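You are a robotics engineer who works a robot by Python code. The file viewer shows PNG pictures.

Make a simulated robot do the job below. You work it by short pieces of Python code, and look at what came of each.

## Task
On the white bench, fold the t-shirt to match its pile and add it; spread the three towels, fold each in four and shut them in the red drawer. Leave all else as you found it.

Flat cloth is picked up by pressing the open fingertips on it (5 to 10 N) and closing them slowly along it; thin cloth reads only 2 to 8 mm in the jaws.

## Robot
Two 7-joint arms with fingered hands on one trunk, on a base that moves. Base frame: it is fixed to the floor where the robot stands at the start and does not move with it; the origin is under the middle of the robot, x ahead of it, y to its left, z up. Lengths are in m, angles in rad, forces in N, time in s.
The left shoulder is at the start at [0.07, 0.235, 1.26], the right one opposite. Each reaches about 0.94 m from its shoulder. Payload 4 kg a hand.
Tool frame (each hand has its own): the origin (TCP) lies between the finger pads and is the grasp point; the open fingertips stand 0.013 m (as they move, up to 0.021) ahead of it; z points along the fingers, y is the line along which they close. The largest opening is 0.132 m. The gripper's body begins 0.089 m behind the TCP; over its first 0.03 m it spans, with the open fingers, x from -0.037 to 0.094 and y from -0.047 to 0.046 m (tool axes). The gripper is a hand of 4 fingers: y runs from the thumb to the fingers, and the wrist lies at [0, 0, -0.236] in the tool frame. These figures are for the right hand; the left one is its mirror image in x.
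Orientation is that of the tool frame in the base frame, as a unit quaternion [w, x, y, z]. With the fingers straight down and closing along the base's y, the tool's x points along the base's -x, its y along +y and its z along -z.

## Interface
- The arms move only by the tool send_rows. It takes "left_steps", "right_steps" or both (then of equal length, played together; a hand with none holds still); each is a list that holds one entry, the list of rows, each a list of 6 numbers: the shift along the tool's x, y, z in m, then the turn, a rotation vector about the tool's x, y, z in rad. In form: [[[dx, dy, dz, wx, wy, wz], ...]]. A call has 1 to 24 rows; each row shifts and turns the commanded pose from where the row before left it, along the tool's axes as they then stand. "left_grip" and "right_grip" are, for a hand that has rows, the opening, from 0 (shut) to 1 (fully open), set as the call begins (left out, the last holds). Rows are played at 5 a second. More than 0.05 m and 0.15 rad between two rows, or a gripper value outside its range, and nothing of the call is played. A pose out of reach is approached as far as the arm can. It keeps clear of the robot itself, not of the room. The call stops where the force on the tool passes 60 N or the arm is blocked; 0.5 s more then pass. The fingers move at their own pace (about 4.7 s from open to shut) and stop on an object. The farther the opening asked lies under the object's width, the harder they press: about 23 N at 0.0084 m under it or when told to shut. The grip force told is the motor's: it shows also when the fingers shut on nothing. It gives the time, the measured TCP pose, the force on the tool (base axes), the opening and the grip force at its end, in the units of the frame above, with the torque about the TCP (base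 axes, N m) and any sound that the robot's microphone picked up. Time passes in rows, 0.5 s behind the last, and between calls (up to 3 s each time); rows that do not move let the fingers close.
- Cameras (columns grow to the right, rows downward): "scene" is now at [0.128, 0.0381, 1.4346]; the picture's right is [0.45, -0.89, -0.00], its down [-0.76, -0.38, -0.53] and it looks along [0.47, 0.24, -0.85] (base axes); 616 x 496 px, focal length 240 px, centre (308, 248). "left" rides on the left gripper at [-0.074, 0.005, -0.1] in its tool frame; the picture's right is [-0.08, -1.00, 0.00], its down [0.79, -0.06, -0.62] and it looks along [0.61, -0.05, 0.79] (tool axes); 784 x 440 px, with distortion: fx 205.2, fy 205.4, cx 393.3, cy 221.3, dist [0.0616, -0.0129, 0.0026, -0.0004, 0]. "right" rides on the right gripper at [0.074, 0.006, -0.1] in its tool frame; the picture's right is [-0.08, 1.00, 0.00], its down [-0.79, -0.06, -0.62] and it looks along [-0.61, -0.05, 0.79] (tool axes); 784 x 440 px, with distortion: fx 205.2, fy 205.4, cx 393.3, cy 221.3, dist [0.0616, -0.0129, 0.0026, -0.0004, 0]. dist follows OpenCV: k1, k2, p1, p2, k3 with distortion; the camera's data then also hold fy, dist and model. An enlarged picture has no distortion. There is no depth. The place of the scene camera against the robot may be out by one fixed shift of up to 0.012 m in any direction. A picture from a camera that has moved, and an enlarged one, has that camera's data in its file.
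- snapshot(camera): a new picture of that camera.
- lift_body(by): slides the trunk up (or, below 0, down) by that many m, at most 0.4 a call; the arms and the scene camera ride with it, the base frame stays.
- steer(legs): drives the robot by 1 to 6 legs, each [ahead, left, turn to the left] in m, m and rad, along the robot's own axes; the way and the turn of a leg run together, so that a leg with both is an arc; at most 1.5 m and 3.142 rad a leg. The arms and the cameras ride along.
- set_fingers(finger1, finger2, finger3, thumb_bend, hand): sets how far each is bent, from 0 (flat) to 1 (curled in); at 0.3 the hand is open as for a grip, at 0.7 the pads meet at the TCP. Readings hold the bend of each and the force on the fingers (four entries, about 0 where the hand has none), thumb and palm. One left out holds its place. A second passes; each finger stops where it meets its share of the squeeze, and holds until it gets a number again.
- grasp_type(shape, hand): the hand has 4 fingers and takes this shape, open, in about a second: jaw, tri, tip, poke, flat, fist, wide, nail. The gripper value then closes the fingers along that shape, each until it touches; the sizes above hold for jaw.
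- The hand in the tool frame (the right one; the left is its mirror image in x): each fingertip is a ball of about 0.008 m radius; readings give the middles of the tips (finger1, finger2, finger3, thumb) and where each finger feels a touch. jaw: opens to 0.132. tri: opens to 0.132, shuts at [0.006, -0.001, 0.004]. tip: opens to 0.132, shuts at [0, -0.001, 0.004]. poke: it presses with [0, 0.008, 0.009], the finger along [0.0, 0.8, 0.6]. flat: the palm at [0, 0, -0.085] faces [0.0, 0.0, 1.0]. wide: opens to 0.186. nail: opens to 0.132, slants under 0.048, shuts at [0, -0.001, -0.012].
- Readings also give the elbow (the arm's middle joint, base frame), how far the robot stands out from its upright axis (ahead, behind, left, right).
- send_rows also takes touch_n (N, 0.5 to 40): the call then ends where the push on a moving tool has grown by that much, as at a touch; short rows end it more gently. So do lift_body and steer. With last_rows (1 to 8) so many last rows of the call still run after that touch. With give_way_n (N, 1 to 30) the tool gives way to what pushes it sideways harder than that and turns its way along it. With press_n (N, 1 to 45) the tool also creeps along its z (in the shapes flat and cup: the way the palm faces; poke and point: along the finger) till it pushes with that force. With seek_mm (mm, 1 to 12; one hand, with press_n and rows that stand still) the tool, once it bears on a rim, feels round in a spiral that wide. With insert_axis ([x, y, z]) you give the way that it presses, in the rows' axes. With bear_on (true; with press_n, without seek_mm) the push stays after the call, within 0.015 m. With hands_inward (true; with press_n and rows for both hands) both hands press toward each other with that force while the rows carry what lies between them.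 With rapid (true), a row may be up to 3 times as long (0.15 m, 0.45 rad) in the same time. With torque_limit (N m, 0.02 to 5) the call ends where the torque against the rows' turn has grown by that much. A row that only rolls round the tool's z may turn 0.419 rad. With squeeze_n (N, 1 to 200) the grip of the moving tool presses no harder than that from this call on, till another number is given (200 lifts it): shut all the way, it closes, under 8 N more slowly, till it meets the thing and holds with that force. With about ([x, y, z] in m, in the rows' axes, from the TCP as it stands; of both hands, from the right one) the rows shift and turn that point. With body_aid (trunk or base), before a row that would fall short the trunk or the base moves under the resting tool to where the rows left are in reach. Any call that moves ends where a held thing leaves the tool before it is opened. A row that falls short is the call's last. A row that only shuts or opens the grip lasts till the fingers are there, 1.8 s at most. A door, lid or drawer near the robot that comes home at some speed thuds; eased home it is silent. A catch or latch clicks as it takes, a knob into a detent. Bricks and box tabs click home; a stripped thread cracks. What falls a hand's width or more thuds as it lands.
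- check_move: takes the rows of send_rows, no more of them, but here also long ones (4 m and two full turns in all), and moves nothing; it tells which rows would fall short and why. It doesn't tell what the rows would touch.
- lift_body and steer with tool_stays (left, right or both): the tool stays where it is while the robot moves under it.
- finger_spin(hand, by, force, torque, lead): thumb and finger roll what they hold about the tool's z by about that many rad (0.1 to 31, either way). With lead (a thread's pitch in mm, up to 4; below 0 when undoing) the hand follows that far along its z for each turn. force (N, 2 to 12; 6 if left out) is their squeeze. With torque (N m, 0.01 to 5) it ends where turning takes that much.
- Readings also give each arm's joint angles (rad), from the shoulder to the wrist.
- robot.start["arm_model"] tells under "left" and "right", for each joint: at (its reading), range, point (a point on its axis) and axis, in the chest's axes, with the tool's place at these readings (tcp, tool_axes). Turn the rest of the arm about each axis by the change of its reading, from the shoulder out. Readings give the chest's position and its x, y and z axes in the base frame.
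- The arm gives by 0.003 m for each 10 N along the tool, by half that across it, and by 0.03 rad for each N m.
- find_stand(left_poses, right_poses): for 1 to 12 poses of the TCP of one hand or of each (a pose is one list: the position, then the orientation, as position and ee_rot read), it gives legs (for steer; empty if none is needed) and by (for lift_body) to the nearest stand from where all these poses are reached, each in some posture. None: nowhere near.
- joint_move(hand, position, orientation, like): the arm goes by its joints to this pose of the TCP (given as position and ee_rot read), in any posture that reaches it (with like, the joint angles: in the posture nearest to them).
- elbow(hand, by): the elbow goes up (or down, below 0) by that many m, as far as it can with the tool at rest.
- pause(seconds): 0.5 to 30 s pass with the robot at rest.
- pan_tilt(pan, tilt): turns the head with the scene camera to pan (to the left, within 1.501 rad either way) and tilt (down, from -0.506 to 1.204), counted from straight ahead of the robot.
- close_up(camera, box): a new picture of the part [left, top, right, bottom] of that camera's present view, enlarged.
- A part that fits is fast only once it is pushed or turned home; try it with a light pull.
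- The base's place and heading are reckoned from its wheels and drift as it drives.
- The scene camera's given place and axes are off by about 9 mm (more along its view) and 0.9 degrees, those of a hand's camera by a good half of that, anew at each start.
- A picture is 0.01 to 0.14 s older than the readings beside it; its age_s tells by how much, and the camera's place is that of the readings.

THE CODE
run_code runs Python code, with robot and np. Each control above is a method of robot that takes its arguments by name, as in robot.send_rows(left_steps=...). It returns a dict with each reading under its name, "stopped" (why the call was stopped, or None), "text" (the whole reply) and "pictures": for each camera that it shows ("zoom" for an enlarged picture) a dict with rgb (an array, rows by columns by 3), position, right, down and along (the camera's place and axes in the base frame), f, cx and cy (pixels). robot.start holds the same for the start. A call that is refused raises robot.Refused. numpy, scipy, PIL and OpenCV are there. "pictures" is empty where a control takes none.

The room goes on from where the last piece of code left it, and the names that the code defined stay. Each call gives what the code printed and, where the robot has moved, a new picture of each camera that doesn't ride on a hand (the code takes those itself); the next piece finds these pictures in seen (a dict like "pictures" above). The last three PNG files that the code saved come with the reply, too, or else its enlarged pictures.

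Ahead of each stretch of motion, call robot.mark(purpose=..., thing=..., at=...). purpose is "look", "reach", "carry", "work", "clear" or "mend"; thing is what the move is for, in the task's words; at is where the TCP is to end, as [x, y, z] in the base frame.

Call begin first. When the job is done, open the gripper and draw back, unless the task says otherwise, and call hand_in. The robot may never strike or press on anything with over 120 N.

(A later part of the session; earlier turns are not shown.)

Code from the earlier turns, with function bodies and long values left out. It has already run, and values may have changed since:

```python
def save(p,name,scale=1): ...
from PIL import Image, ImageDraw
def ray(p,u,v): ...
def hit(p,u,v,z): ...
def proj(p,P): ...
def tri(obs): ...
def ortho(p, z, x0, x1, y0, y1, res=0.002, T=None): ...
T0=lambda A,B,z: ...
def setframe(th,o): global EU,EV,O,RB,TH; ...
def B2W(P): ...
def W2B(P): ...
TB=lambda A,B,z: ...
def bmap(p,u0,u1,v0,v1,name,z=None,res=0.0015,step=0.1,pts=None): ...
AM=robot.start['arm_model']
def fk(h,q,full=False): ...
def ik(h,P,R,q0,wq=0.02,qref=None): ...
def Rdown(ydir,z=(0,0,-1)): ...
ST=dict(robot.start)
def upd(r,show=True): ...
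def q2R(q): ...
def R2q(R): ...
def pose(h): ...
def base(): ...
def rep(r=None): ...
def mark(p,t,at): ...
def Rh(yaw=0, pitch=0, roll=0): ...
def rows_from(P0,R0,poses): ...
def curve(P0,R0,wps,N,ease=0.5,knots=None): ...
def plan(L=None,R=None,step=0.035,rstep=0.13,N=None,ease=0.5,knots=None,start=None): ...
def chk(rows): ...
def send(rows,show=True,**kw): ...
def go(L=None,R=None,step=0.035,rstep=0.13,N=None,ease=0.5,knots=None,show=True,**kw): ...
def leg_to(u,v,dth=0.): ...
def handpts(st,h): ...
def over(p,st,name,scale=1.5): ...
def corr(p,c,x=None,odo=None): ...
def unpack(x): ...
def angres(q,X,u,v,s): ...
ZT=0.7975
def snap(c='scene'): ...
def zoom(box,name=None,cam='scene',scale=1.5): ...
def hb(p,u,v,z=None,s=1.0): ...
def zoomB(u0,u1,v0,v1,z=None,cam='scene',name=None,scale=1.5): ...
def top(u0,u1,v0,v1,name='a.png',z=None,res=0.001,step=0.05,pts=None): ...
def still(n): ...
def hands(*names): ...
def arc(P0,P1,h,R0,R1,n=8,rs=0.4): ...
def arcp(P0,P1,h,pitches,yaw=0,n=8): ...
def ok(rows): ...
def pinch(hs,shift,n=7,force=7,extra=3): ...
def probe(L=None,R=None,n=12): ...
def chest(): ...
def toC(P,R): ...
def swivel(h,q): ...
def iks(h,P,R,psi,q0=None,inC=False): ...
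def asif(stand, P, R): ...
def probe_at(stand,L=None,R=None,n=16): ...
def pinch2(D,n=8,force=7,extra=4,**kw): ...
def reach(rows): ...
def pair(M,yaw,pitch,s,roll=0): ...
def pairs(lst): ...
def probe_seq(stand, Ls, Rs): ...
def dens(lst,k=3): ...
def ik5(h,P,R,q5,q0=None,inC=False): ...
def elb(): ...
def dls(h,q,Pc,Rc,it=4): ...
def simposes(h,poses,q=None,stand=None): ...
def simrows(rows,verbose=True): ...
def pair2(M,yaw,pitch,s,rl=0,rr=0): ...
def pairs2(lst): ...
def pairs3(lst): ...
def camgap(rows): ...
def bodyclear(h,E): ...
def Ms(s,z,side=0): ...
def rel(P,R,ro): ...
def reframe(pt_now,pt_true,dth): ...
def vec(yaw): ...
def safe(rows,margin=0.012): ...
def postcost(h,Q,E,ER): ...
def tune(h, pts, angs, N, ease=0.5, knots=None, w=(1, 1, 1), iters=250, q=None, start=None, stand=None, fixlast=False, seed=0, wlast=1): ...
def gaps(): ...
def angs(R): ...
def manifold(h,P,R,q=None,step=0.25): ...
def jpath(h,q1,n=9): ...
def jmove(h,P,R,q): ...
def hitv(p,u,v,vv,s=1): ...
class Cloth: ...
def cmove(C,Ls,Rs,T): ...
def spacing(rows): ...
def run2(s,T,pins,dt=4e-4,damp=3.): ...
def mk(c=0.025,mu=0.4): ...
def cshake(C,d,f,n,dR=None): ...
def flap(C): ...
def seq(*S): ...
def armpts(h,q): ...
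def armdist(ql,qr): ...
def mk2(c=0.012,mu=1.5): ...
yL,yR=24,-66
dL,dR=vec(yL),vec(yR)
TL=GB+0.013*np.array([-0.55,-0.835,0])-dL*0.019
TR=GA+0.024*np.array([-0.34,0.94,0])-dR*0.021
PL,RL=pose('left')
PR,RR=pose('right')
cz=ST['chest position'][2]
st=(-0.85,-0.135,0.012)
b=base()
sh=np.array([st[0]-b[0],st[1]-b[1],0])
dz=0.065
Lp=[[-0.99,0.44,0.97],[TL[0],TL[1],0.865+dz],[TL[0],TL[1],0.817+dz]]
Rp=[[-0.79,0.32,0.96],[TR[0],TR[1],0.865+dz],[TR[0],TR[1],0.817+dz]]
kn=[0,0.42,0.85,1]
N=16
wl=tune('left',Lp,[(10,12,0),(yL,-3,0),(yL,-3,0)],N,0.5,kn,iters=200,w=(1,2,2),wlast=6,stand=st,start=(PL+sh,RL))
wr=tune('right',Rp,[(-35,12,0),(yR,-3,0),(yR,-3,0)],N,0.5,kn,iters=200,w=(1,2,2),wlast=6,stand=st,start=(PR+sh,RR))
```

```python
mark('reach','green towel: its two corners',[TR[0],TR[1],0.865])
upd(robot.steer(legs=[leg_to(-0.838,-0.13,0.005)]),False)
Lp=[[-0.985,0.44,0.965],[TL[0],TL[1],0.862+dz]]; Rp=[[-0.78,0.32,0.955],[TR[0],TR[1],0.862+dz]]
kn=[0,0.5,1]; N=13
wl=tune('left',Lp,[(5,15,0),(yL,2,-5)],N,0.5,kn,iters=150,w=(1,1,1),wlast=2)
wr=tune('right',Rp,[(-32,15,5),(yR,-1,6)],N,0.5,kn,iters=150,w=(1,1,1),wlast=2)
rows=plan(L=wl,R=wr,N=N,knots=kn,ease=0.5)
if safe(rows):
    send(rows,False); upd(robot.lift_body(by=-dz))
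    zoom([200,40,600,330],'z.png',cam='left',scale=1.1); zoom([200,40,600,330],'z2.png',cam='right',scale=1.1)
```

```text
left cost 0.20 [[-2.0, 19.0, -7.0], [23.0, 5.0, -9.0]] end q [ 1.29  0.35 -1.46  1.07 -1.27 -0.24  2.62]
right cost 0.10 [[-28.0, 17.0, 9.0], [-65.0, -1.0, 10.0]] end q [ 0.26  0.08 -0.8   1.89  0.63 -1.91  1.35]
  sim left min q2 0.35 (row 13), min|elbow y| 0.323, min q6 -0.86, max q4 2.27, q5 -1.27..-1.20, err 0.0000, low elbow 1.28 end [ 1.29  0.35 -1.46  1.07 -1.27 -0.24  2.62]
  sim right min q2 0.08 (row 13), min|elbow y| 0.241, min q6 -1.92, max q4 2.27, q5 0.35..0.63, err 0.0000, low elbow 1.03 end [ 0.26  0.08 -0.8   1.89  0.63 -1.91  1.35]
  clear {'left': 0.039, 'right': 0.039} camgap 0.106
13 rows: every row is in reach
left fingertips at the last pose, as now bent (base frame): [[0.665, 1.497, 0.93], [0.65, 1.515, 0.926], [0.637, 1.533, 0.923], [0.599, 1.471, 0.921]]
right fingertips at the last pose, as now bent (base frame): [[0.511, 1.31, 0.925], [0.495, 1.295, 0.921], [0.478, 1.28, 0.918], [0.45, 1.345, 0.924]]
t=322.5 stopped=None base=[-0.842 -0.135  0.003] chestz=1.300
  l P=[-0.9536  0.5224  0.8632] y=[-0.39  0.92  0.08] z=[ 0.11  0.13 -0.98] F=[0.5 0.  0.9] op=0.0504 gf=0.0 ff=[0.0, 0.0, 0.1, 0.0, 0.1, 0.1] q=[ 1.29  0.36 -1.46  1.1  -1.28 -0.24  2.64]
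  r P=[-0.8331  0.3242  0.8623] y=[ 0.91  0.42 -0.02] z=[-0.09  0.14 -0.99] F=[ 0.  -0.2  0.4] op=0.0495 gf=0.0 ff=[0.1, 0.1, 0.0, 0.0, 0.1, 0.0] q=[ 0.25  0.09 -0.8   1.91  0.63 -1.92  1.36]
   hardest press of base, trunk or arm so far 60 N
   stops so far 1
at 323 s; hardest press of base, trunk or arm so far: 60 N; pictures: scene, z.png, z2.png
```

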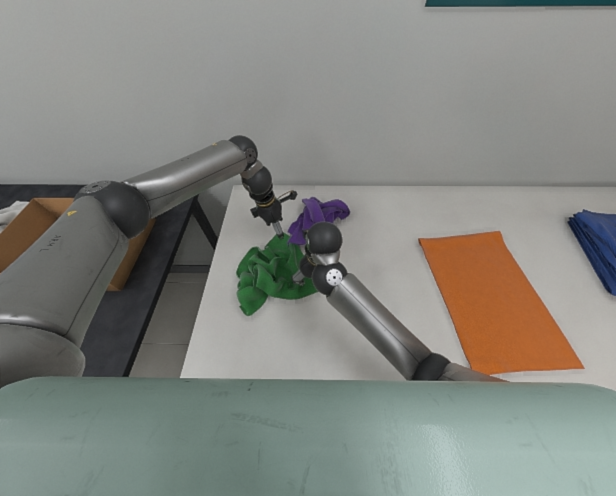

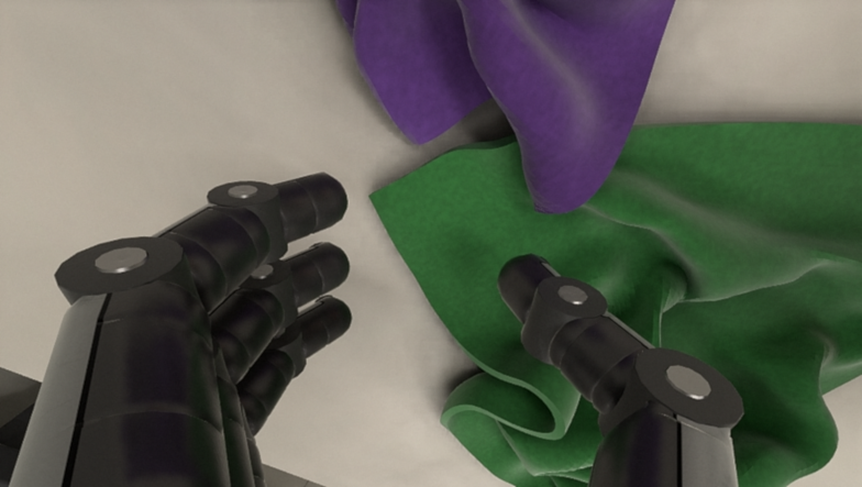

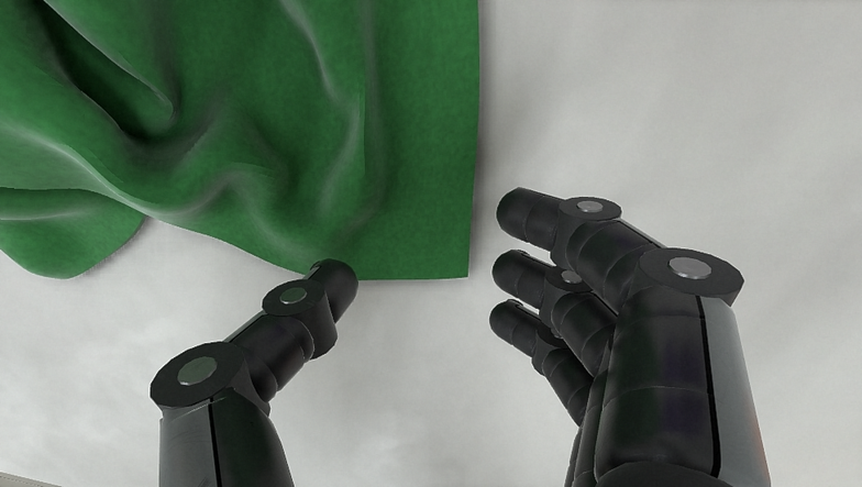

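```python
def tips(h,T,R,op=None):
    t=np.array(ST[h+'_fingertips'],float)
    if op is not None: t[:3,1]=op/2+0.008; t[3,1]=-op/2-0.009
    return np.array(T)+t@R.T
def hmap(h,T,R,z=None,half=0.075,op=None,res=0.0003):
    p=zoom([170,0,630,345],cam=h); z=ZT+0.004 if z is None else z
    im=bmap(p,T[0]-half,T[0]+half,T[1]-half,T[1]+half,'_.png',z,res,0.02); d=ImageDraw.Draw(im,'RGBA')
    for i,q in enumerate(tips(h,T,R,op)):
        x=(q[0]-T[0]+half)/res; y=(T[1]+half-q[1])/res; r_=0.008/res; d.ellipse([x-r_,y-r_,x+r_,y+r_],outline=(255,0,0,255) if i<3 else (0,255,255,255),width=2)
    return np.asarray(im)[:,:,:3]
def hmaps(D,name='m.png',**kw):
    Image.fromarray(np.hstack([hmap(h,T,R,**kw) for h,(T,R) in D.items()])).save(name)
    import os; os.remove('_.png')
hmaps({'left':(TL,Rh(yL,-3,0)),'right':(TR,Rh(yR,-3,0))})
```

```text
Traceback (most recent call last):
  File "code142", line 14, in <module>
    hmaps({'left':(TL,Rh(yL,-3,0)),'right':(TR,Rh(yR,-3,0))})
    ~~~~~^^^^^^^^^^^^^^^^^^^^^^^^^^^^^^^^^^^^^^^^^^^^^^^^^^^^
  File "code142", line 12, in hmaps
    Image.fromarray(np.hstack([hmap(h,T,R,**kw) for h,(T,R) in D.items()])).save(name)
                    ~~~~~~~~~^^^^^^^^^^^^^^^^^^^^^^^^^^^^^^^^^^^^^^^^^^^^^
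ValueError: all the input array dimensions except for the concatenation axis must match exactly, but along dimension 0, the array at index 0 has size 499 and the array at index 1 has size 500
at 323 s; hardest press of base, trunk or arm so far: 60 N; pictures: _.png
```

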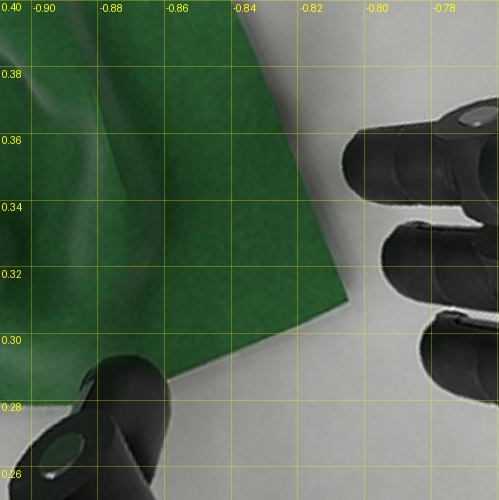

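```python
def hmaps(D,name='m.png',**kw):
    ims=[hmap(h,T,R,**kw) for h,(T,R) in D.items()]; n=min(i.shape[0] for i in ims)
    import os; os.remove('_.png')
    Image.fromarray(np.hstack([i[:n] for i in ims])).save(name)
hmaps({'left':(TL,Rh(yL,-3,0)),'right':(TR,Rh(yR,-3,0))})
```

```text
at 323 s; hardest press of base, trunk or arm so far: 60 N; pictures: m.png
```

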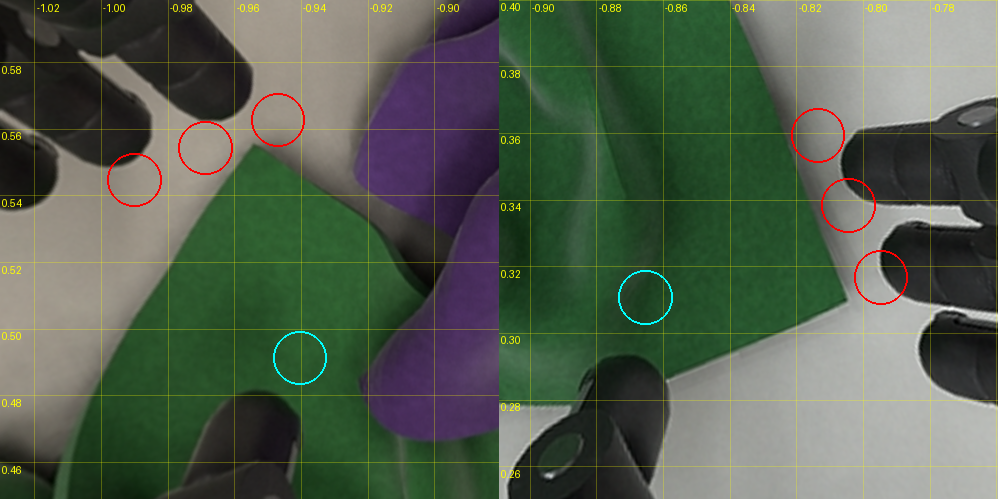

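```python
TL2=TL+[-0.005,0.0,0]; TR2=TR+dR*0.003; TL2[2]=TR2[2]=0.822
rows=plan(L=[(TL2,Rh(yL,-3,-1))],R=[(TR2,Rh(yR,-3,1))],N=4)
if safe(rows):
    mark('reach','green towel: pinch its two corners',[TR2[0],TR2[1],0.815])
    send(rows,False); send({'left':still(4),'right':still(4)},press_n=6)
    print(ST['left_touch'] if 'left_touch' in ST else None, ST.get('right_touch'))
    pinch2({'left':-dL*0.021,'right':-dR*0.021},n=7,force=6,extra=6)
    a=zoom([280,90,540,300],cam='left'); b_=zoom([280,90,540,300],cam='right')
    Image.fromarray(np.hstack([a['rgb'],b_['rgb']])).resize((1250,352)).save('z.png')
```

```text
sim left min q2 0.01 (row 4), min|elbow y| 0.206, min q6 -0.21, max q4 0.99, q5 -1.34..-1.29, err 0.0000, low elbow 1.21 end [ 1.31  0.01 -1.61  0.38 -1.34 -0.01  2.36]
  sim right min q2 -0.01 (row 4), min|elbow y| 0.212, min q6 -1.93, max q4 1.85, q5 0.62..0.63, err 0.0000, low elbow 0.97 end [ 0.26 -0.01 -0.71  1.7   0.62 -1.93  1.27]
  clear {'left': 0.031, 'right': 0.026} camgap 0.162
4 rows: every row is in reach
left fingertips at the last pose, as now bent (base frame): [[0.663, 1.505, 0.816], [0.648, 1.522, 0.816], [0.634, 1.54, 0.815], [0.597, 1.477, 0.82]]
right fingertips at the last pose, as now bent (base frame): [[0.513, 1.309, 0.815], [0.496, 1.294, 0.815], [0.478, 1.278, 0.814], [0.452, 1.344, 0.82]]
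t=325.3 stopped=None base=[-0.842 -0.135  0.003] chestz=1.300
  l P=[-0.96    0.5261  0.8192] y=[-0.41  0.91 -0.04] z=[ 0.03 -0.03 -1.  ] F=[-0.8 -0.4  5.7] op=0.0504 gf=0.0 ff=[0.0, 1.3, 3.0, 0.0, 0.1, 0.0] q=[ 1.31  0.03 -1.59  0.42 -1.33 -0.04  2.38]
  r P=[-0.8326  0.3256  0.8151] y=[ 0.92  0.4  -0.05] z=[-0.05 -0.01 -1.  ] F=[ 1.4 -1.9  6.3] op=0.0497 gf=0.0 ff=[0.1, 3.8, 2.2, 0.1, 0.1, 0.1] q=[ 0.25 -0.01 -0.72  1.69  0.62 -1.92  1.28]
   left_mean force [-0.51, 0.09, 3.01]
   left_touch [None, [0.0025, 0.0331, 0.0137], [0.0259, 0.0325, 0.0141], None]
   right_mean force [-0.24, -0.55, 2.46]
   right_touch [None, [-0.0039, 0.0323, 0.0138], [-0.0266, 0.0331, 0.0145], None]
   left joints allow a turn about the tool's z of [6.109, -0.873]
   right joints allow a turn about the tool's z of [1.92, -1.571]
   hardest press of base, trunk or arm so far 60 N
   stops so far 1
[None, [0.0025, 0.0331, 0.0137], [0.0259, 0.0325, 0.0141], None] [None, [-0.0039, 0.0323, 0.0138], [-0.0266, 0.0331, 0.0145], None]
t=328.4 stopped=None base=[-0.842 -0.135  0.003] chestz=1.300
  l P=[-0.9508  0.5049  0.8199] y=[-0.4   0.91 -0.05] z=[ 0.03 -0.04 -1.  ] F=[ 1.1 -1.1  4.4] op=0.0000 gf=22.9 ff=[0.0, 1.3, 0.0, 0.0, 0.1, 0.1] q=[ 1.28  0.13 -1.52  0.68 -1.37 -0.14  2.51]
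  r P=[-0.8512  0.3181  0.8142] y=[ 0.92  0.4  -0.06] z=[-0.06 -0.01 -1.  ] F=[-0.7  0.   3.7] op=0.0008 gf=22.8 ff=[0.1, 0.0, 0.1, 0.1, 0.0, 0.1] q=[ 0.25 -0.03 -0.76  1.69  0.63 -1.91  1.31]
   left_mean force [0.04, -0.75, 6.36]
   left_touch [None, [0.0012, 0.0068, 0.0158], None, None]
   right_mean force [0.44, -0.79, 5.71]
   left joints allow a turn about the tool's z of [6.109, -0.698]
   right joints allow a turn about the tool's z of [1.92, -1.396]
   hardest press of base, trunk or arm so far 60 N
   stops so far 1
left gap f2-thumb 0.0202 [-0.0048  0.0086 -0.003  -0.0113]
right gap f2-thumb 0.0217 [ 0.0007  0.0065 -0.0004 -0.0149]
at 329 s; hardest press of base, trunk or arm so far: 60 N; pictures: scene, z.png
```

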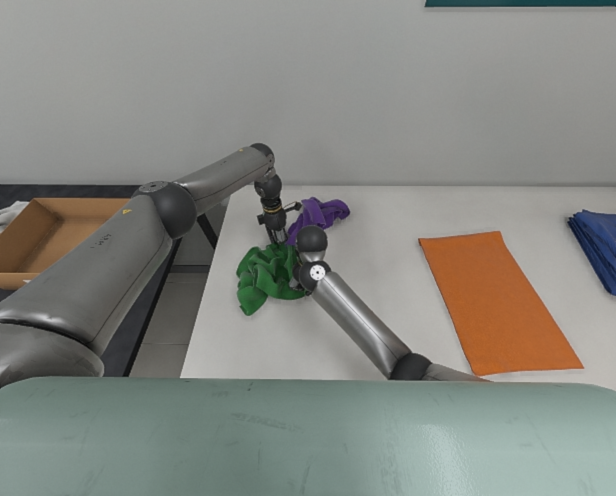

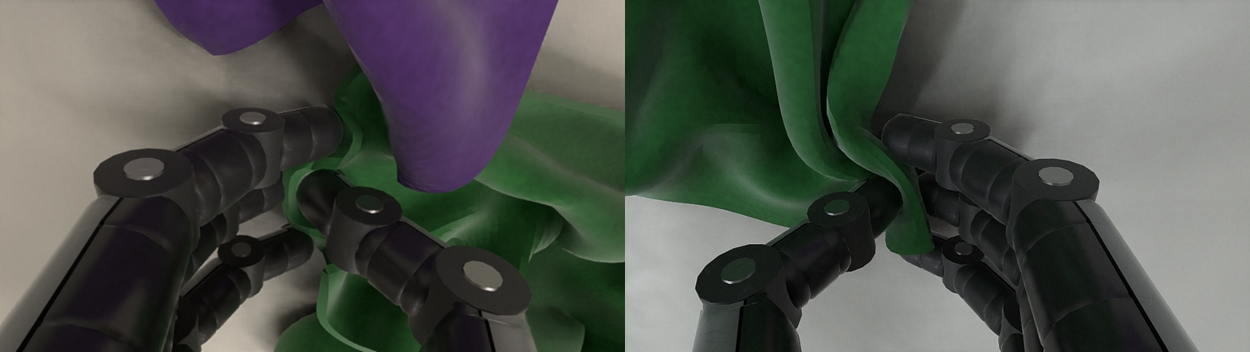

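```python
PL,RL=pose('left'); PR,RR=pose('right')
Lp=[[-0.975,0.475,0.86],[-1.0,0.44,0.99],[-1.005,0.42,1.16]]; Rp=[[-0.835,0.32,0.86],[-0.795,0.355,0.99],[-0.77,0.42,1.16]]
kn=[0,0.2,0.58,1]; N=18
wl=tune('left',Lp,[(18,5,-3),(5,28,-5),(0,52,-3)],N,0.5,kn,iters=200)
wr=tune('right',Rp,[(-55,3,3),(-25,28,3),(0,52,3)],N,0.5,kn,iters=200)
rows=plan(L=wl,R=wr,N=N,knots=kn,ease=0.5)
print(spacing(rows)); good=safe(rows) and camgap(rows)>0.05
o=simrows(rows,False); dmin=min(armdist(a,b) for a,b in zip(o['left'][0],o['right'][0])); print(dmin)
if good and dmin>0.17:
    mark('work','green towel: lift by its short edge to spread it',[-0.77,0.42,1.31])
    send(rows,False); gaps()
    if not ST['stopped']: upd(robot.lift_body(by=0.155))
    zoomB(-1.12,-0.65,0.15,0.85,z=1.08,name='z.png',scale=1.3); hands('h.png')
```

```text
left cost 0.60 [[11.0, 13.0, -16.0], [8.0, 28.0, -27.0], [-4.0, 52.0, -12.0]] end q [ 1.49  1.05 -1.19  2.41 -1.28 -0.57  2.63]
right cost 0.21 [[-52.0, 10.0, 13.0], [-17.0, 33.0, 8.0], [-1.0, 56.0, 6.0]] end q [ 0.65  0.37 -0.8   2.37  0.27 -1.83  0.62]
[0.21  0.209 0.208 0.208 0.209 0.211 0.213 0.216 0.219 0.222 0.223 0.225 0.227 0.229 0.231 0.232 0.234 0.235]
  sim left min q2 0.24 (row 1), min|elbow y| 0.287, min q6 -0.57, max q4 2.41, q5 -1.33..-0.93, err 0.0000, low elbow 1.19 end [ 1.49  1.05 -1.19  2.41 -1.28 -0.57  2.63]
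  sim right min q2 -0.00 (row 1), min|elbow y| 0.214, min q6 -1.91, max q4 2.37, q5 0.25..0.61, err 0.0000, low elbow 0.97 end [ 0.65  0.37 -0.8   2.37  0.27 -1.83  0.62]
  clear {'left': 0.039, 'right': 0.027} camgap 0.109
18 rows: every row is in reach
left fingertips at the last pose, as now bent (base frame): [[0.505, 1.488, 1.154], [0.521, 1.513, 1.163], [0.504, 1.534, 1.151], [0.506, 1.511, 1.15]]
right fingertips at the last pose, as now bent (base frame): [[0.573, 1.31, 1.154], [0.589, 1.291, 1.159], [0.585, 1.265, 1.151], [0.576, 1.287, 1.145]]
0.20825894296760897
left gap 0.0193 [-0.0103  0.0122 -0.0067 -0.0054]
right gap 0.0180 [-0.0047  0.0087 -0.007  -0.0084]
t=336.2 stopped=None base=[-0.842 -0.135  0.003] chestz=1.454
  l P=[-1.0051  0.4188  1.3133] y=[0.04 0.61 0.79] z=[ 0.25  0.76 -0.6 ] F=[1.5 0.3 0.5] op=0.0000 gf=22.7 ff=[0.0, 0.0, 0.1, 0.0, 0.0, 0.0] q=[ 1.5   1.04 -1.19  2.44 -1.3  -0.58  2.66]
  r P=[-0.7718  0.4195  1.3119] y=[0.01 0.57 0.82] z=[-0.09  0.82 -0.56] F=[-0.4 -1.   0.8] op=0.0000 gf=22.9 ff=[0.0, 0.1, 0.1, 0.0, 0.0, 0.0] q=[ 0.65  0.38 -0.81  2.39  0.27 -1.83  0.63]
   hardest press of base, trunk or arm so far 60 N
   stops so far 1
at 337 s; hardest press of base, trunk or arm so far: 60 N; pictures: scene, z.png, h.png
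```

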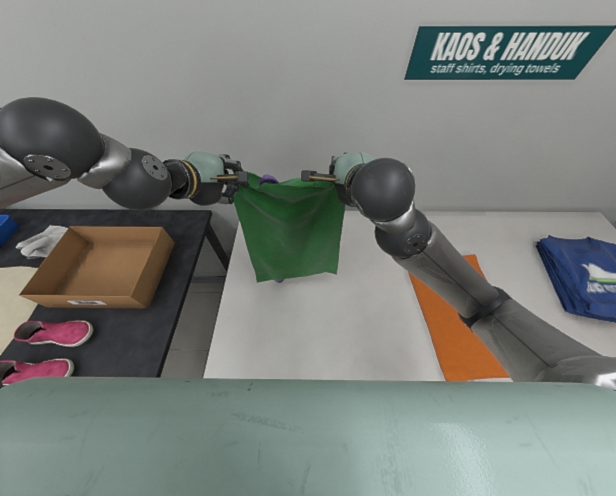

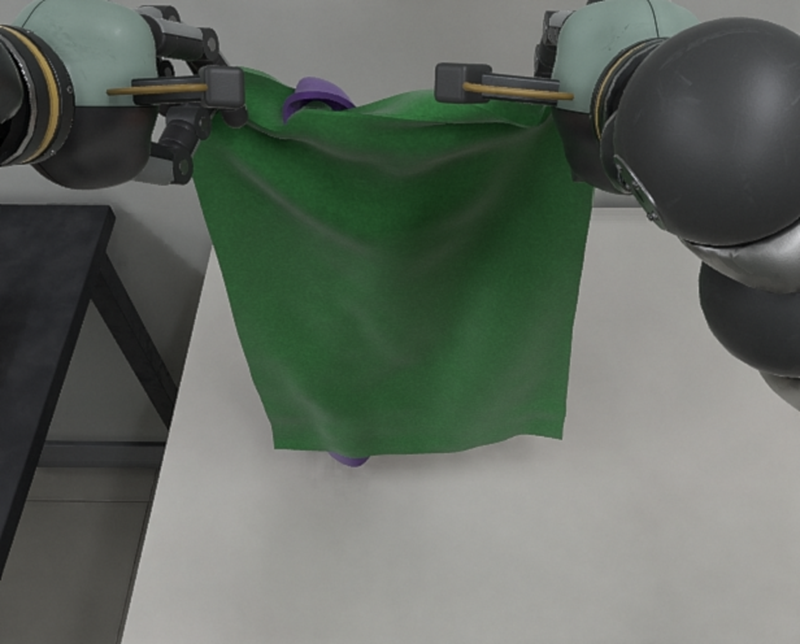

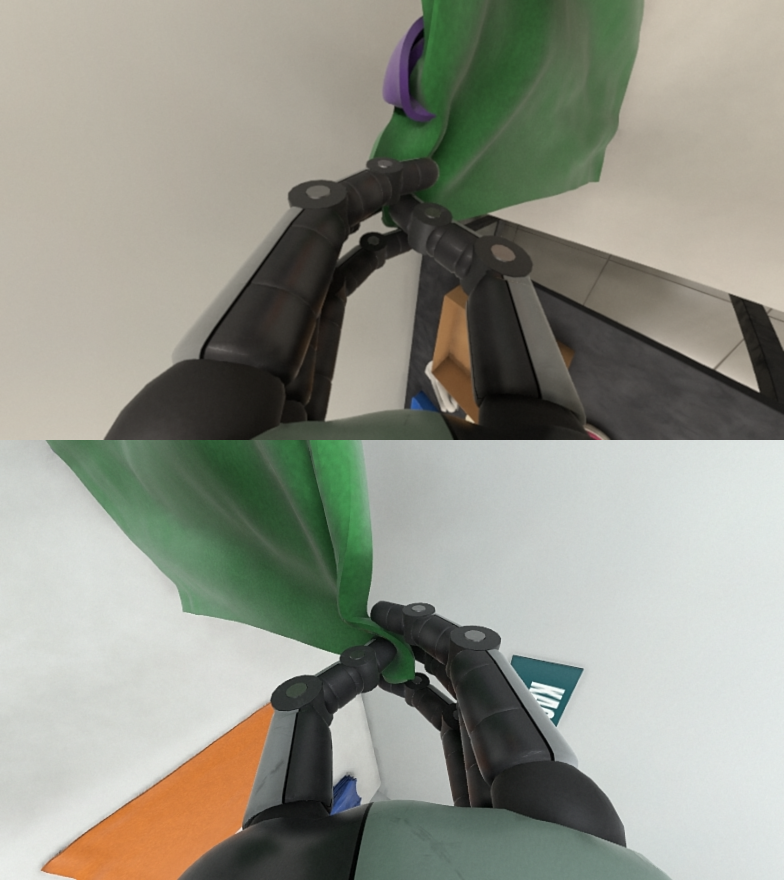

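```python
zoom([235,160,310,205],'z.png',scale=1.3)
zoom([330,0,510,170],'z2.png',cam='left',scale=1.4)
zoom([240,255,320,300],'z3.png',scale=0.9)
```

```text
at 340 s; hardest press of base, trunk or arm so far: 60 N; pictures: z.png, z2.png, z3.png
```

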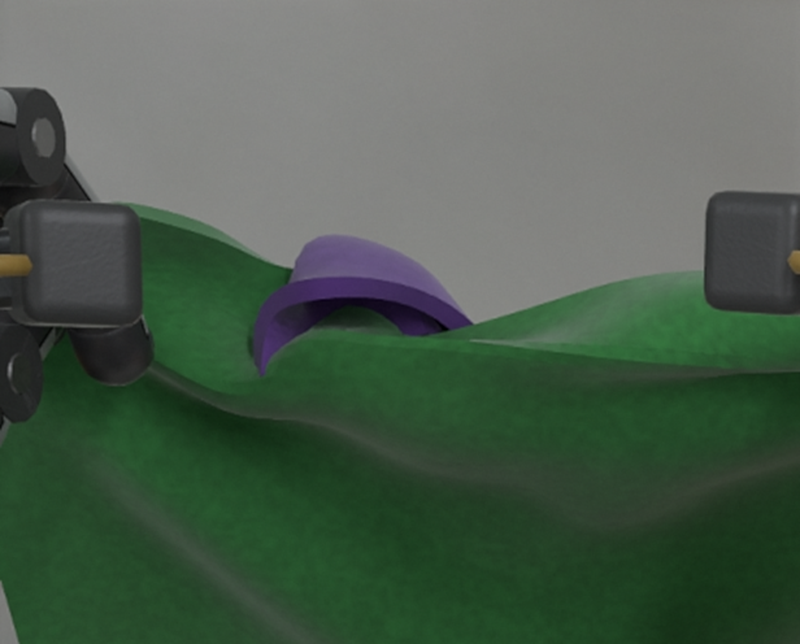

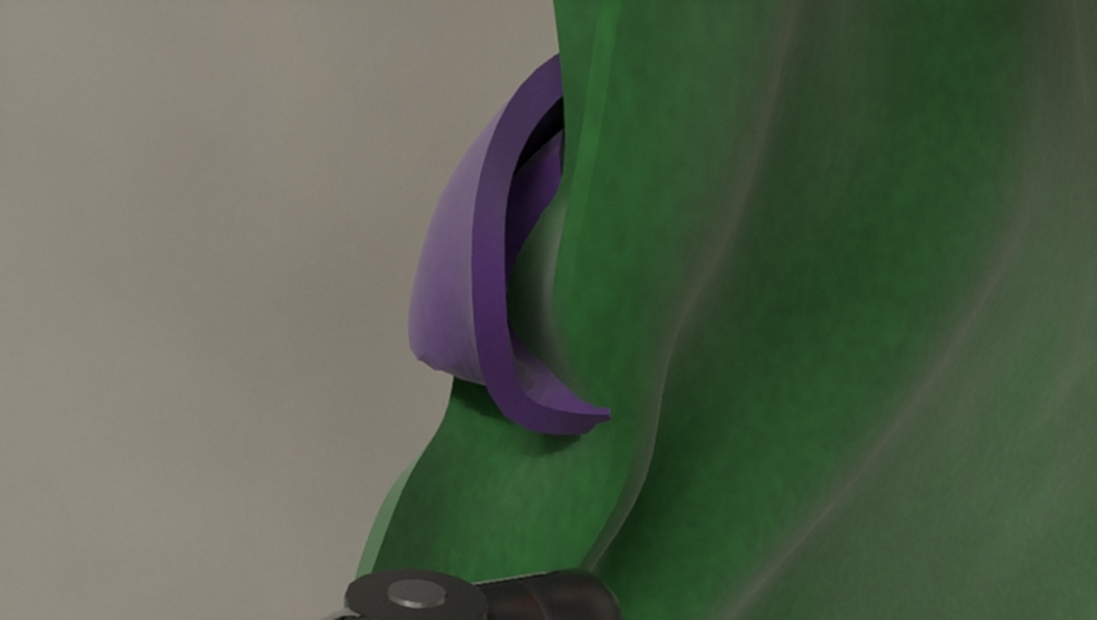

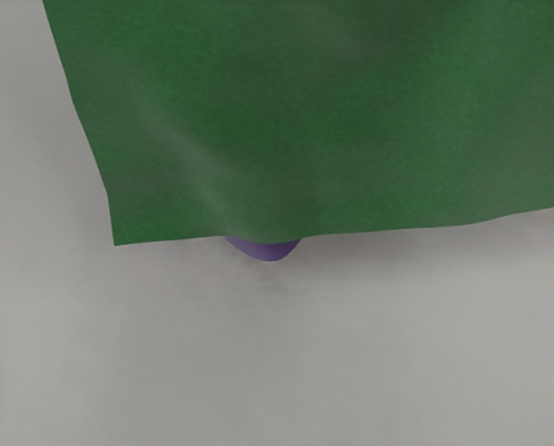

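```python
mark('carry','green towel: to its place on the bench',[-0.52,0.55,1.36])
upd(robot.steer(legs=[leg_to(-0.63,-0.26,0.0)]),False)
Lp=[[-0.76,0.55,1.36]]; Rp=[[-0.52,0.55,1.36]]
wl=tune('left',Lp,[(0,57,-3)],12,0.9,None,iters=100); wr=tune('right',Rp,[(0,57,3)],12,0.9,None,iters=100)
rows=plan(L=wl,R=wr,N=12,ease=0.9)
if safe(rows) and camgap(rows)>0.05:
    send(rows); gaps()
    zoomB(-0.87,-0.4,0.3,0.95,z=1.08,name='z.png',scale=1.2); top(-1.25,-0.05,-0.05,0.85,'a.png',res=0.0016)
```

```text
left cost 0.09 [[-1.0, 58.0, -5.0]] end q [ 1.56  0.58 -1.29  1.47 -0.98 -0.69  2.08]
right cost 0.08 [[-3.0, 59.0, -0.0]] end q [ 0.92  0.05 -0.5   1.49  0.24 -1.38  0.29]
  sim left min q2 0.58 (row 12), min|elbow y| 0.398, min q6 -0.69, max q4 2.40, q5 -1.28..-0.98, err 0.0000, low elbow 1.45 end [ 1.56  0.58 -1.29  1.47 -0.98 -0.69  2.08]
  sim right min q2 0.05 (row 12), min|elbow y| 0.239, min q6 -1.82, max q4 2.36, q5 0.24..0.31, err 0.0000, low elbow 1.20 end [ 0.92  0.05 -0.5   1.49  0.24 -1.38  0.29]
  clear {'left': 0.039, 'right': 0.039} camgap 0.085
12 rows: every row is in reach
left fingertips at the last pose, as now bent (base frame): [[0.708, 1.293, 1.352], [0.722, 1.32, 1.366], [0.7, 1.339, 1.353], [0.707, 1.317, 1.355]]
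right fingertips at the last pose, as now bent (base frame): [[0.775, 1.11, 1.354], [0.791, 1.09, 1.365], [0.783, 1.065, 1.354], [0.777, 1.087, 1.352]]
t=359.6 stopped=None base=[-0.625 -0.26  -0.007] chestz=1.454
  l P=[-0.7597  0.5507  1.3595] y=[0.01 0.53 0.85] z=[ 0.09  0.85 -0.53] F=[2.2 0.  1. ] op=0.0000 gf=23.0 ff=[0.0, 0.1, 0.0, 0.0, 0.0, 0.0] q=[ 1.55  0.58 -1.26  1.49 -1.   -0.7   2.09]
  r P=[-0.5209  0.5506  1.3601] y=[0.03 0.51 0.86] z=[ 0.04  0.86 -0.51] F=[-1.1 -1.   1.2] op=0.0000 gf=22.9 ff=[0.0, 0.1, 0.0, 0.0, 0.0, 0.0] q=[ 0.92  0.06 -0.5   1.52  0.23 -1.4   0.3 ]
   left joints allow a turn about the tool's z of [5.76, -3.84]
   right joints allow a turn about the tool's z of [2.094, -5.934]
   hardest press of base, trunk or arm so far 60 N
   stops so far 1
left gap 0.0190 [-0.0103  0.0123 -0.0067 -0.0054]
right gap 0.0187 [-0.0047  0.009  -0.007  -0.0084]
at 360 s; hardest press of base, trunk or arm so far: 60 N; pictures: scene, z.png, a.png
```

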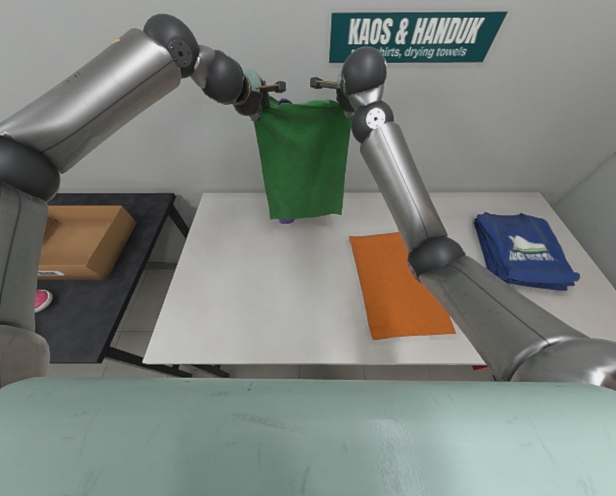

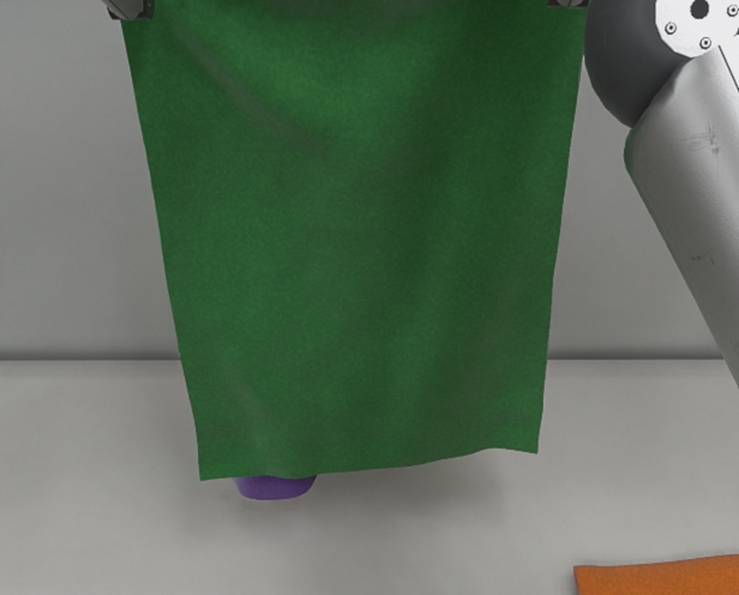

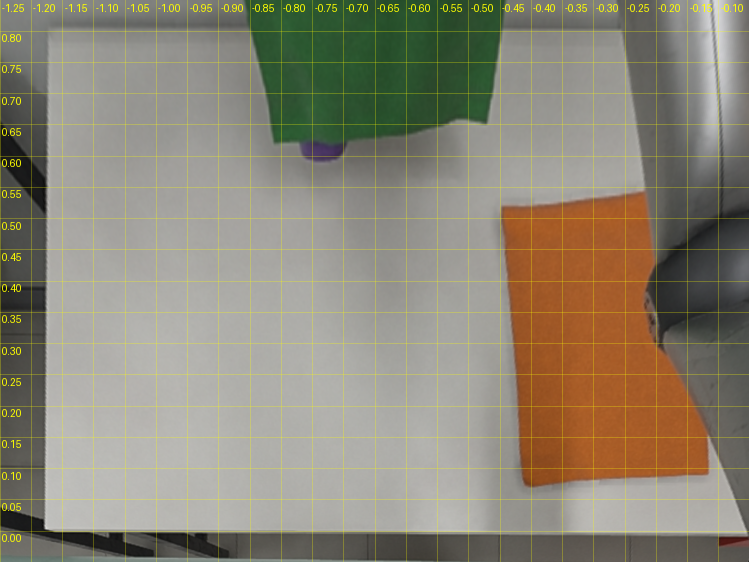

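```python
prof=[(0.55,1.315),(0.52,1.26),(0.45,1.2),(0.325,1.08),(0.19,0.94),(0.11,0.85)]
Lp=[[-0.755,v_,z_] for v_,z_ in prof]; Rp=[[-0.52,v_,z_] for v_,z_ in prof]
kn=[0,0.08,0.18,0.31,0.56,0.83,1]; N=23
A=[(0,55,0),(0,52,0),(0,48,0),(0,42,0),(0,33,0),(0,25,0)]
wl=tune('left',Lp,A,N,0.5,kn,iters=200); wr=tune('right',Rp,A,N,0.5,kn,iters=200)
rows=plan(L=wl,R=wr,N=N,knots=kn,ease=0.5)
good=safe(rows) and camgap(rows)>0.05
o=simrows(rows,False); dmin=min(armdist(a,b) for a,b in zip(o['left'][0],o['right'][0])); print(dmin,good)
if good and dmin>0.17:
    mark('work','green towel: lay it out flat',Rp[-1])
    send(rows); gaps()
    top(-0.95,-0.35,-0.03,0.72,'a.png',res=0.0008); hands('h.png')
```

```text
left cost 0.09 [[-0.0, 55.0, 1.0], [0.0, 52.0, 0.0], [-1.0, 49.0, -2.0], [-2.0, 44.0, -2.0], [-0.0, 33.0, 1.0], [0.0, 21.0, 1.0]] end q [ 0.82  0.66 -1.81  1.91 -0.71 -1.1   2.44]
right cost 0.08 [[-2.0, 56.0, -0.0], [-1.0, 53.0, -1.0], [-1.0, 49.0, -1.0], [1.0, 42.0, -1.0], [1.0, 31.0, 0.0], [0.0, 23.0, -0.0]] end q [-0.08  0.49 -0.97  1.9   0.43 -1.21  0.62]
  sim left min q2 0.49 (row 3), min|elbow y| 0.372, min q6 -1.21, max q4 2.06, q5 -1.09..-0.71, err 0.0000, low elbow 1.25 end [ 0.82  0.66 -1.81  1.91 -0.71 -1.1   2.44]
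  sim right min q2 0.04 (row 3), min|elbow y| 0.235, min q6 -1.47, max q4 2.05, q5 0.20..0.47, err 0.0000, low elbow 1.13 end [-0.08  0.49 -0.97  1.9   0.43 -1.21  0.62]
  clear {'left': 0.039, 'right': 0.039} camgap 0.070
23 rows: every row is in reach
left fingertips at the last pose, as now bent (base frame): [[0.289, 1.155, 0.845], [0.306, 1.185, 0.846], [0.279, 1.2, 0.847], [0.288, 1.179, 0.846]]
right fingertips at the last pose, as now bent (base frame): [[0.352, 0.974, 0.845], [0.373, 0.957, 0.846], [0.363, 0.93, 0.847], [0.355, 0.951, 0.845]]
0.22285393526014538 True
t=367.7 stopped=None base=[-0.625 -0.26  -0.007] chestz=1.454
  l P=[-0.755   0.1113  0.8486] y=[-0.01  0.93  0.36] z=[-0.02  0.36 -0.93] F=[1.1 0.3 1.5] op=0.0000 gf=22.9 ff=[0.0, 0.0, 0.0, 0.0, 0.0, 0.1] q=[ 0.84  0.64 -1.83  1.9  -0.72 -1.1   2.46]
  r P=[-0.518   0.1102  0.8497] y=[-0.    0.92  0.39] z=[ 0.01  0.39 -0.92] F=[-0.9 -0.   0.3] op=0.0000 gf=23.1 ff=[0.1, 0.0, 0.0, 0.0, 0.1, 0.0] q=[-0.07  0.5  -0.98  1.9   0.44 -1.21  0.62]
   left joints allow a turn about the tool's z of [6.109, -3.491]
   right joints allow a turn about the tool's z of [1.92, -6.283]
   hardest press of base, trunk or arm so far 60 N
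   stops so far 1
left gap 0.0190 [-0.0103  0.0123 -0.0067 -0.0054]
right gap 0.0180 [-0.0049  0.0088 -0.007  -0.0085]
at 368 s; hardest press of base, trunk or arm so far: 60 N; pictures: scene, a.png, h.png
```

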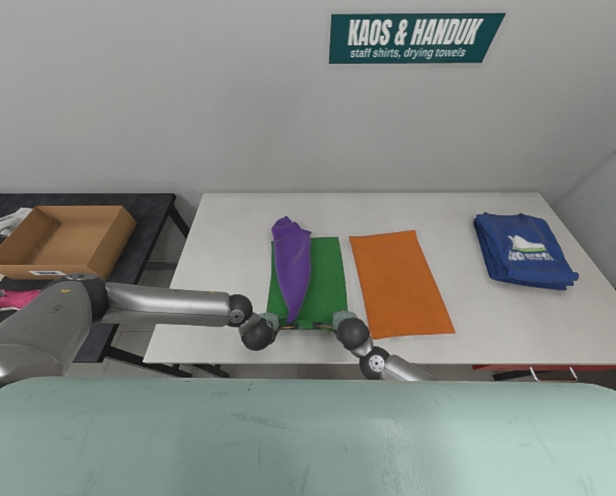

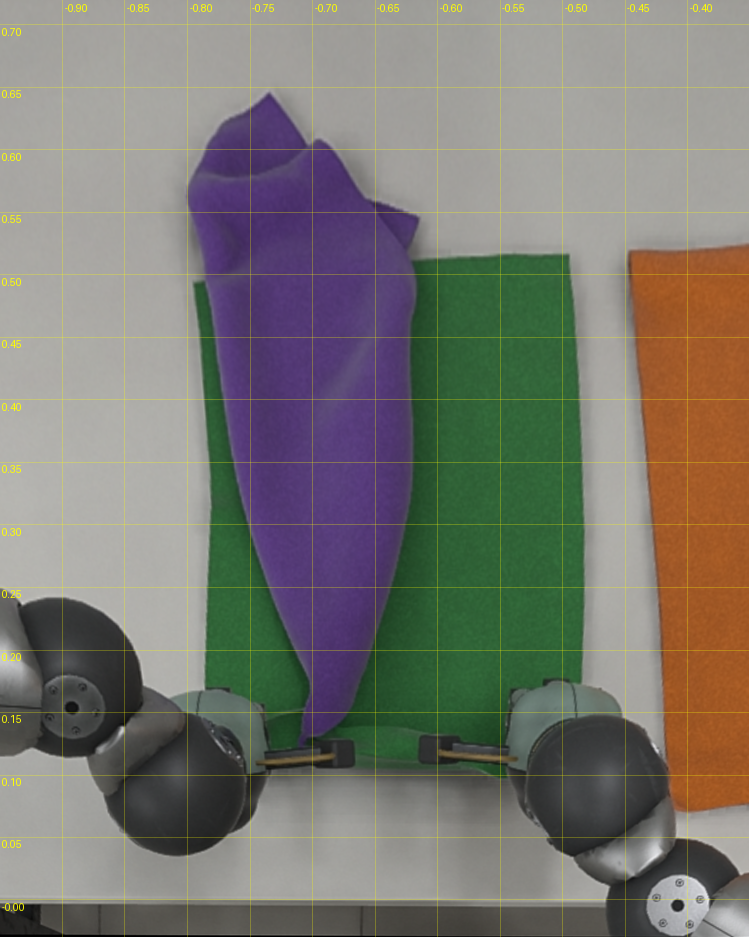

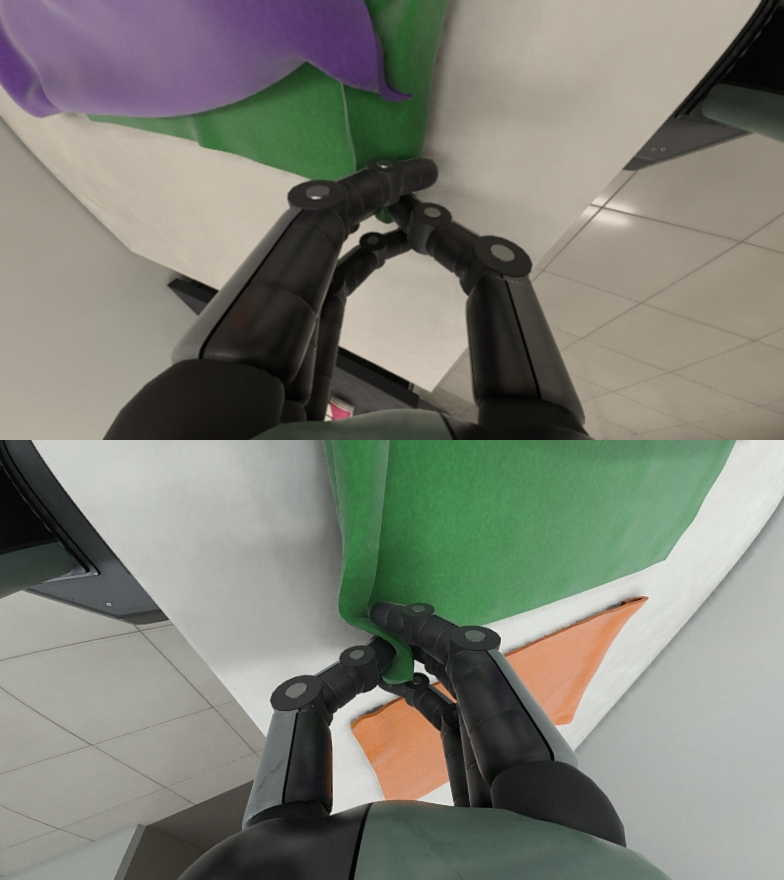

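```python
zoomB(-0.84,-0.58,0.46,0.68,name='z.png',scale=1.3)
zoom([260,0,470,190],'z2.png',cam='left',scale=1.3)
zoomB(-0.78,-0.6,0.08,0.22,z=0.82,name='z3.png',scale=1.1)
```

```text
at 368 s; hardest press of base, trunk or arm so far: 60 N; pictures: z.png, z2.png, z3.png
```

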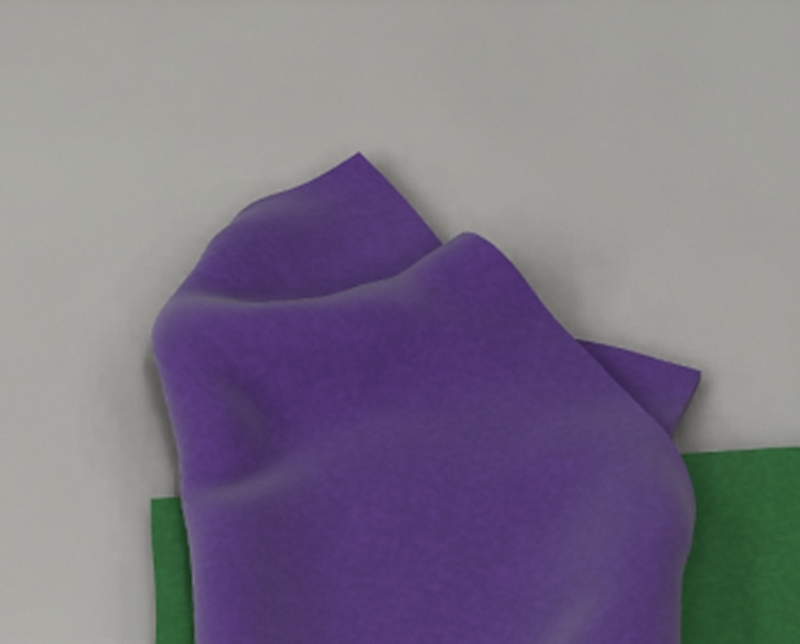

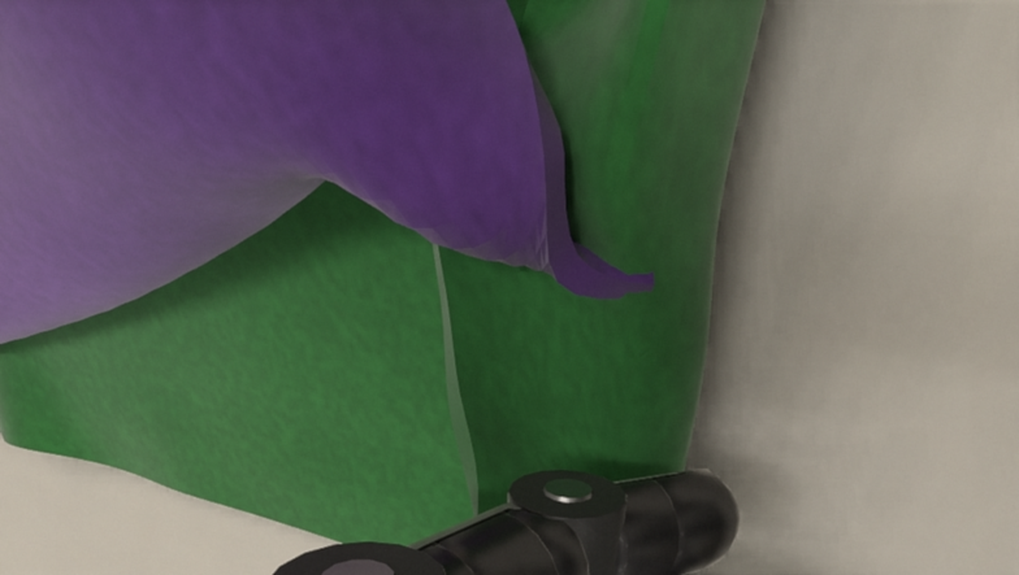

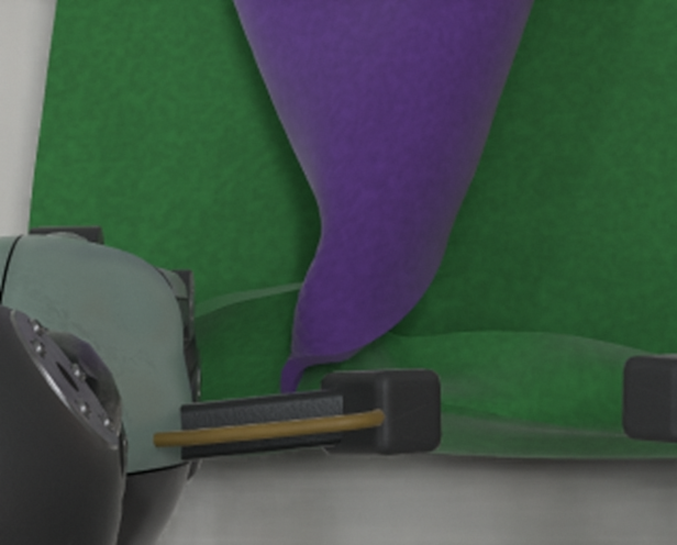

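```python
p2=zoom([260,0,470,190],cam='left'); p3=zoomB(-0.78,-0.6,0.08,0.22,z=0.82)
for nm,a,b_ in[('bend',(550,265),(292,358)),('notch',(327,180),(323,225)),('edge meets purple',(437,243),(300,285))]:
    X,e=tri([(p2,a[0]/1.3,a[1]/1.3),(p3,b_[0]/1.1,b_[1]/1.1)]); print(nm,W2B(X).round(4),np.round(e,4))
for z_ in(0.81,0.83):
    print(z_,[hb(p3,a,b_,z_,1.1).round(3)[:2].tolist() for a,b_ in[(323,225),(452,225),(290,130),(487,130),(240,10),(528,10)]])
print(armpts('left',ST['left_joint angles']).round(2))
```

```text
bend [-0.6961  0.1034  0.8917] [0.0034 0.0034]
notch [-0.6941  0.1467  0.8623] [0.0012 0.0012]
edge meets purple [-0.6984  0.1295  0.8662] [0.0019 0.0019]
0.81 [[-0.7, 0.165], [-0.663, 0.165], [-0.71, 0.194], [-0.653, 0.193], [-0.727, 0.231], [-0.642, 0.231]]
0.83 [[-0.698, 0.158], [-0.662, 0.158], [-0.708, 0.186], [-0.653, 0.186], [-0.725, 0.222], [-0.641, 0.222]]
[[-0.79 -0.19  1.46]
 [-0.86 -0.19  1.46]
 [-0.92 -0.13  1.4 ]
 [-1.04  0.03  1.25]
 [-0.79  0.06  1.12]
 [-0.75  0.02  1.07]
 [-0.75  0.04  1.02]
 [-0.75  0.11  0.85]]
at 368 s; hardest press of base, trunk or arm so far: 60 N; pictures: 613_zoom.png, 615_zoom.png
```

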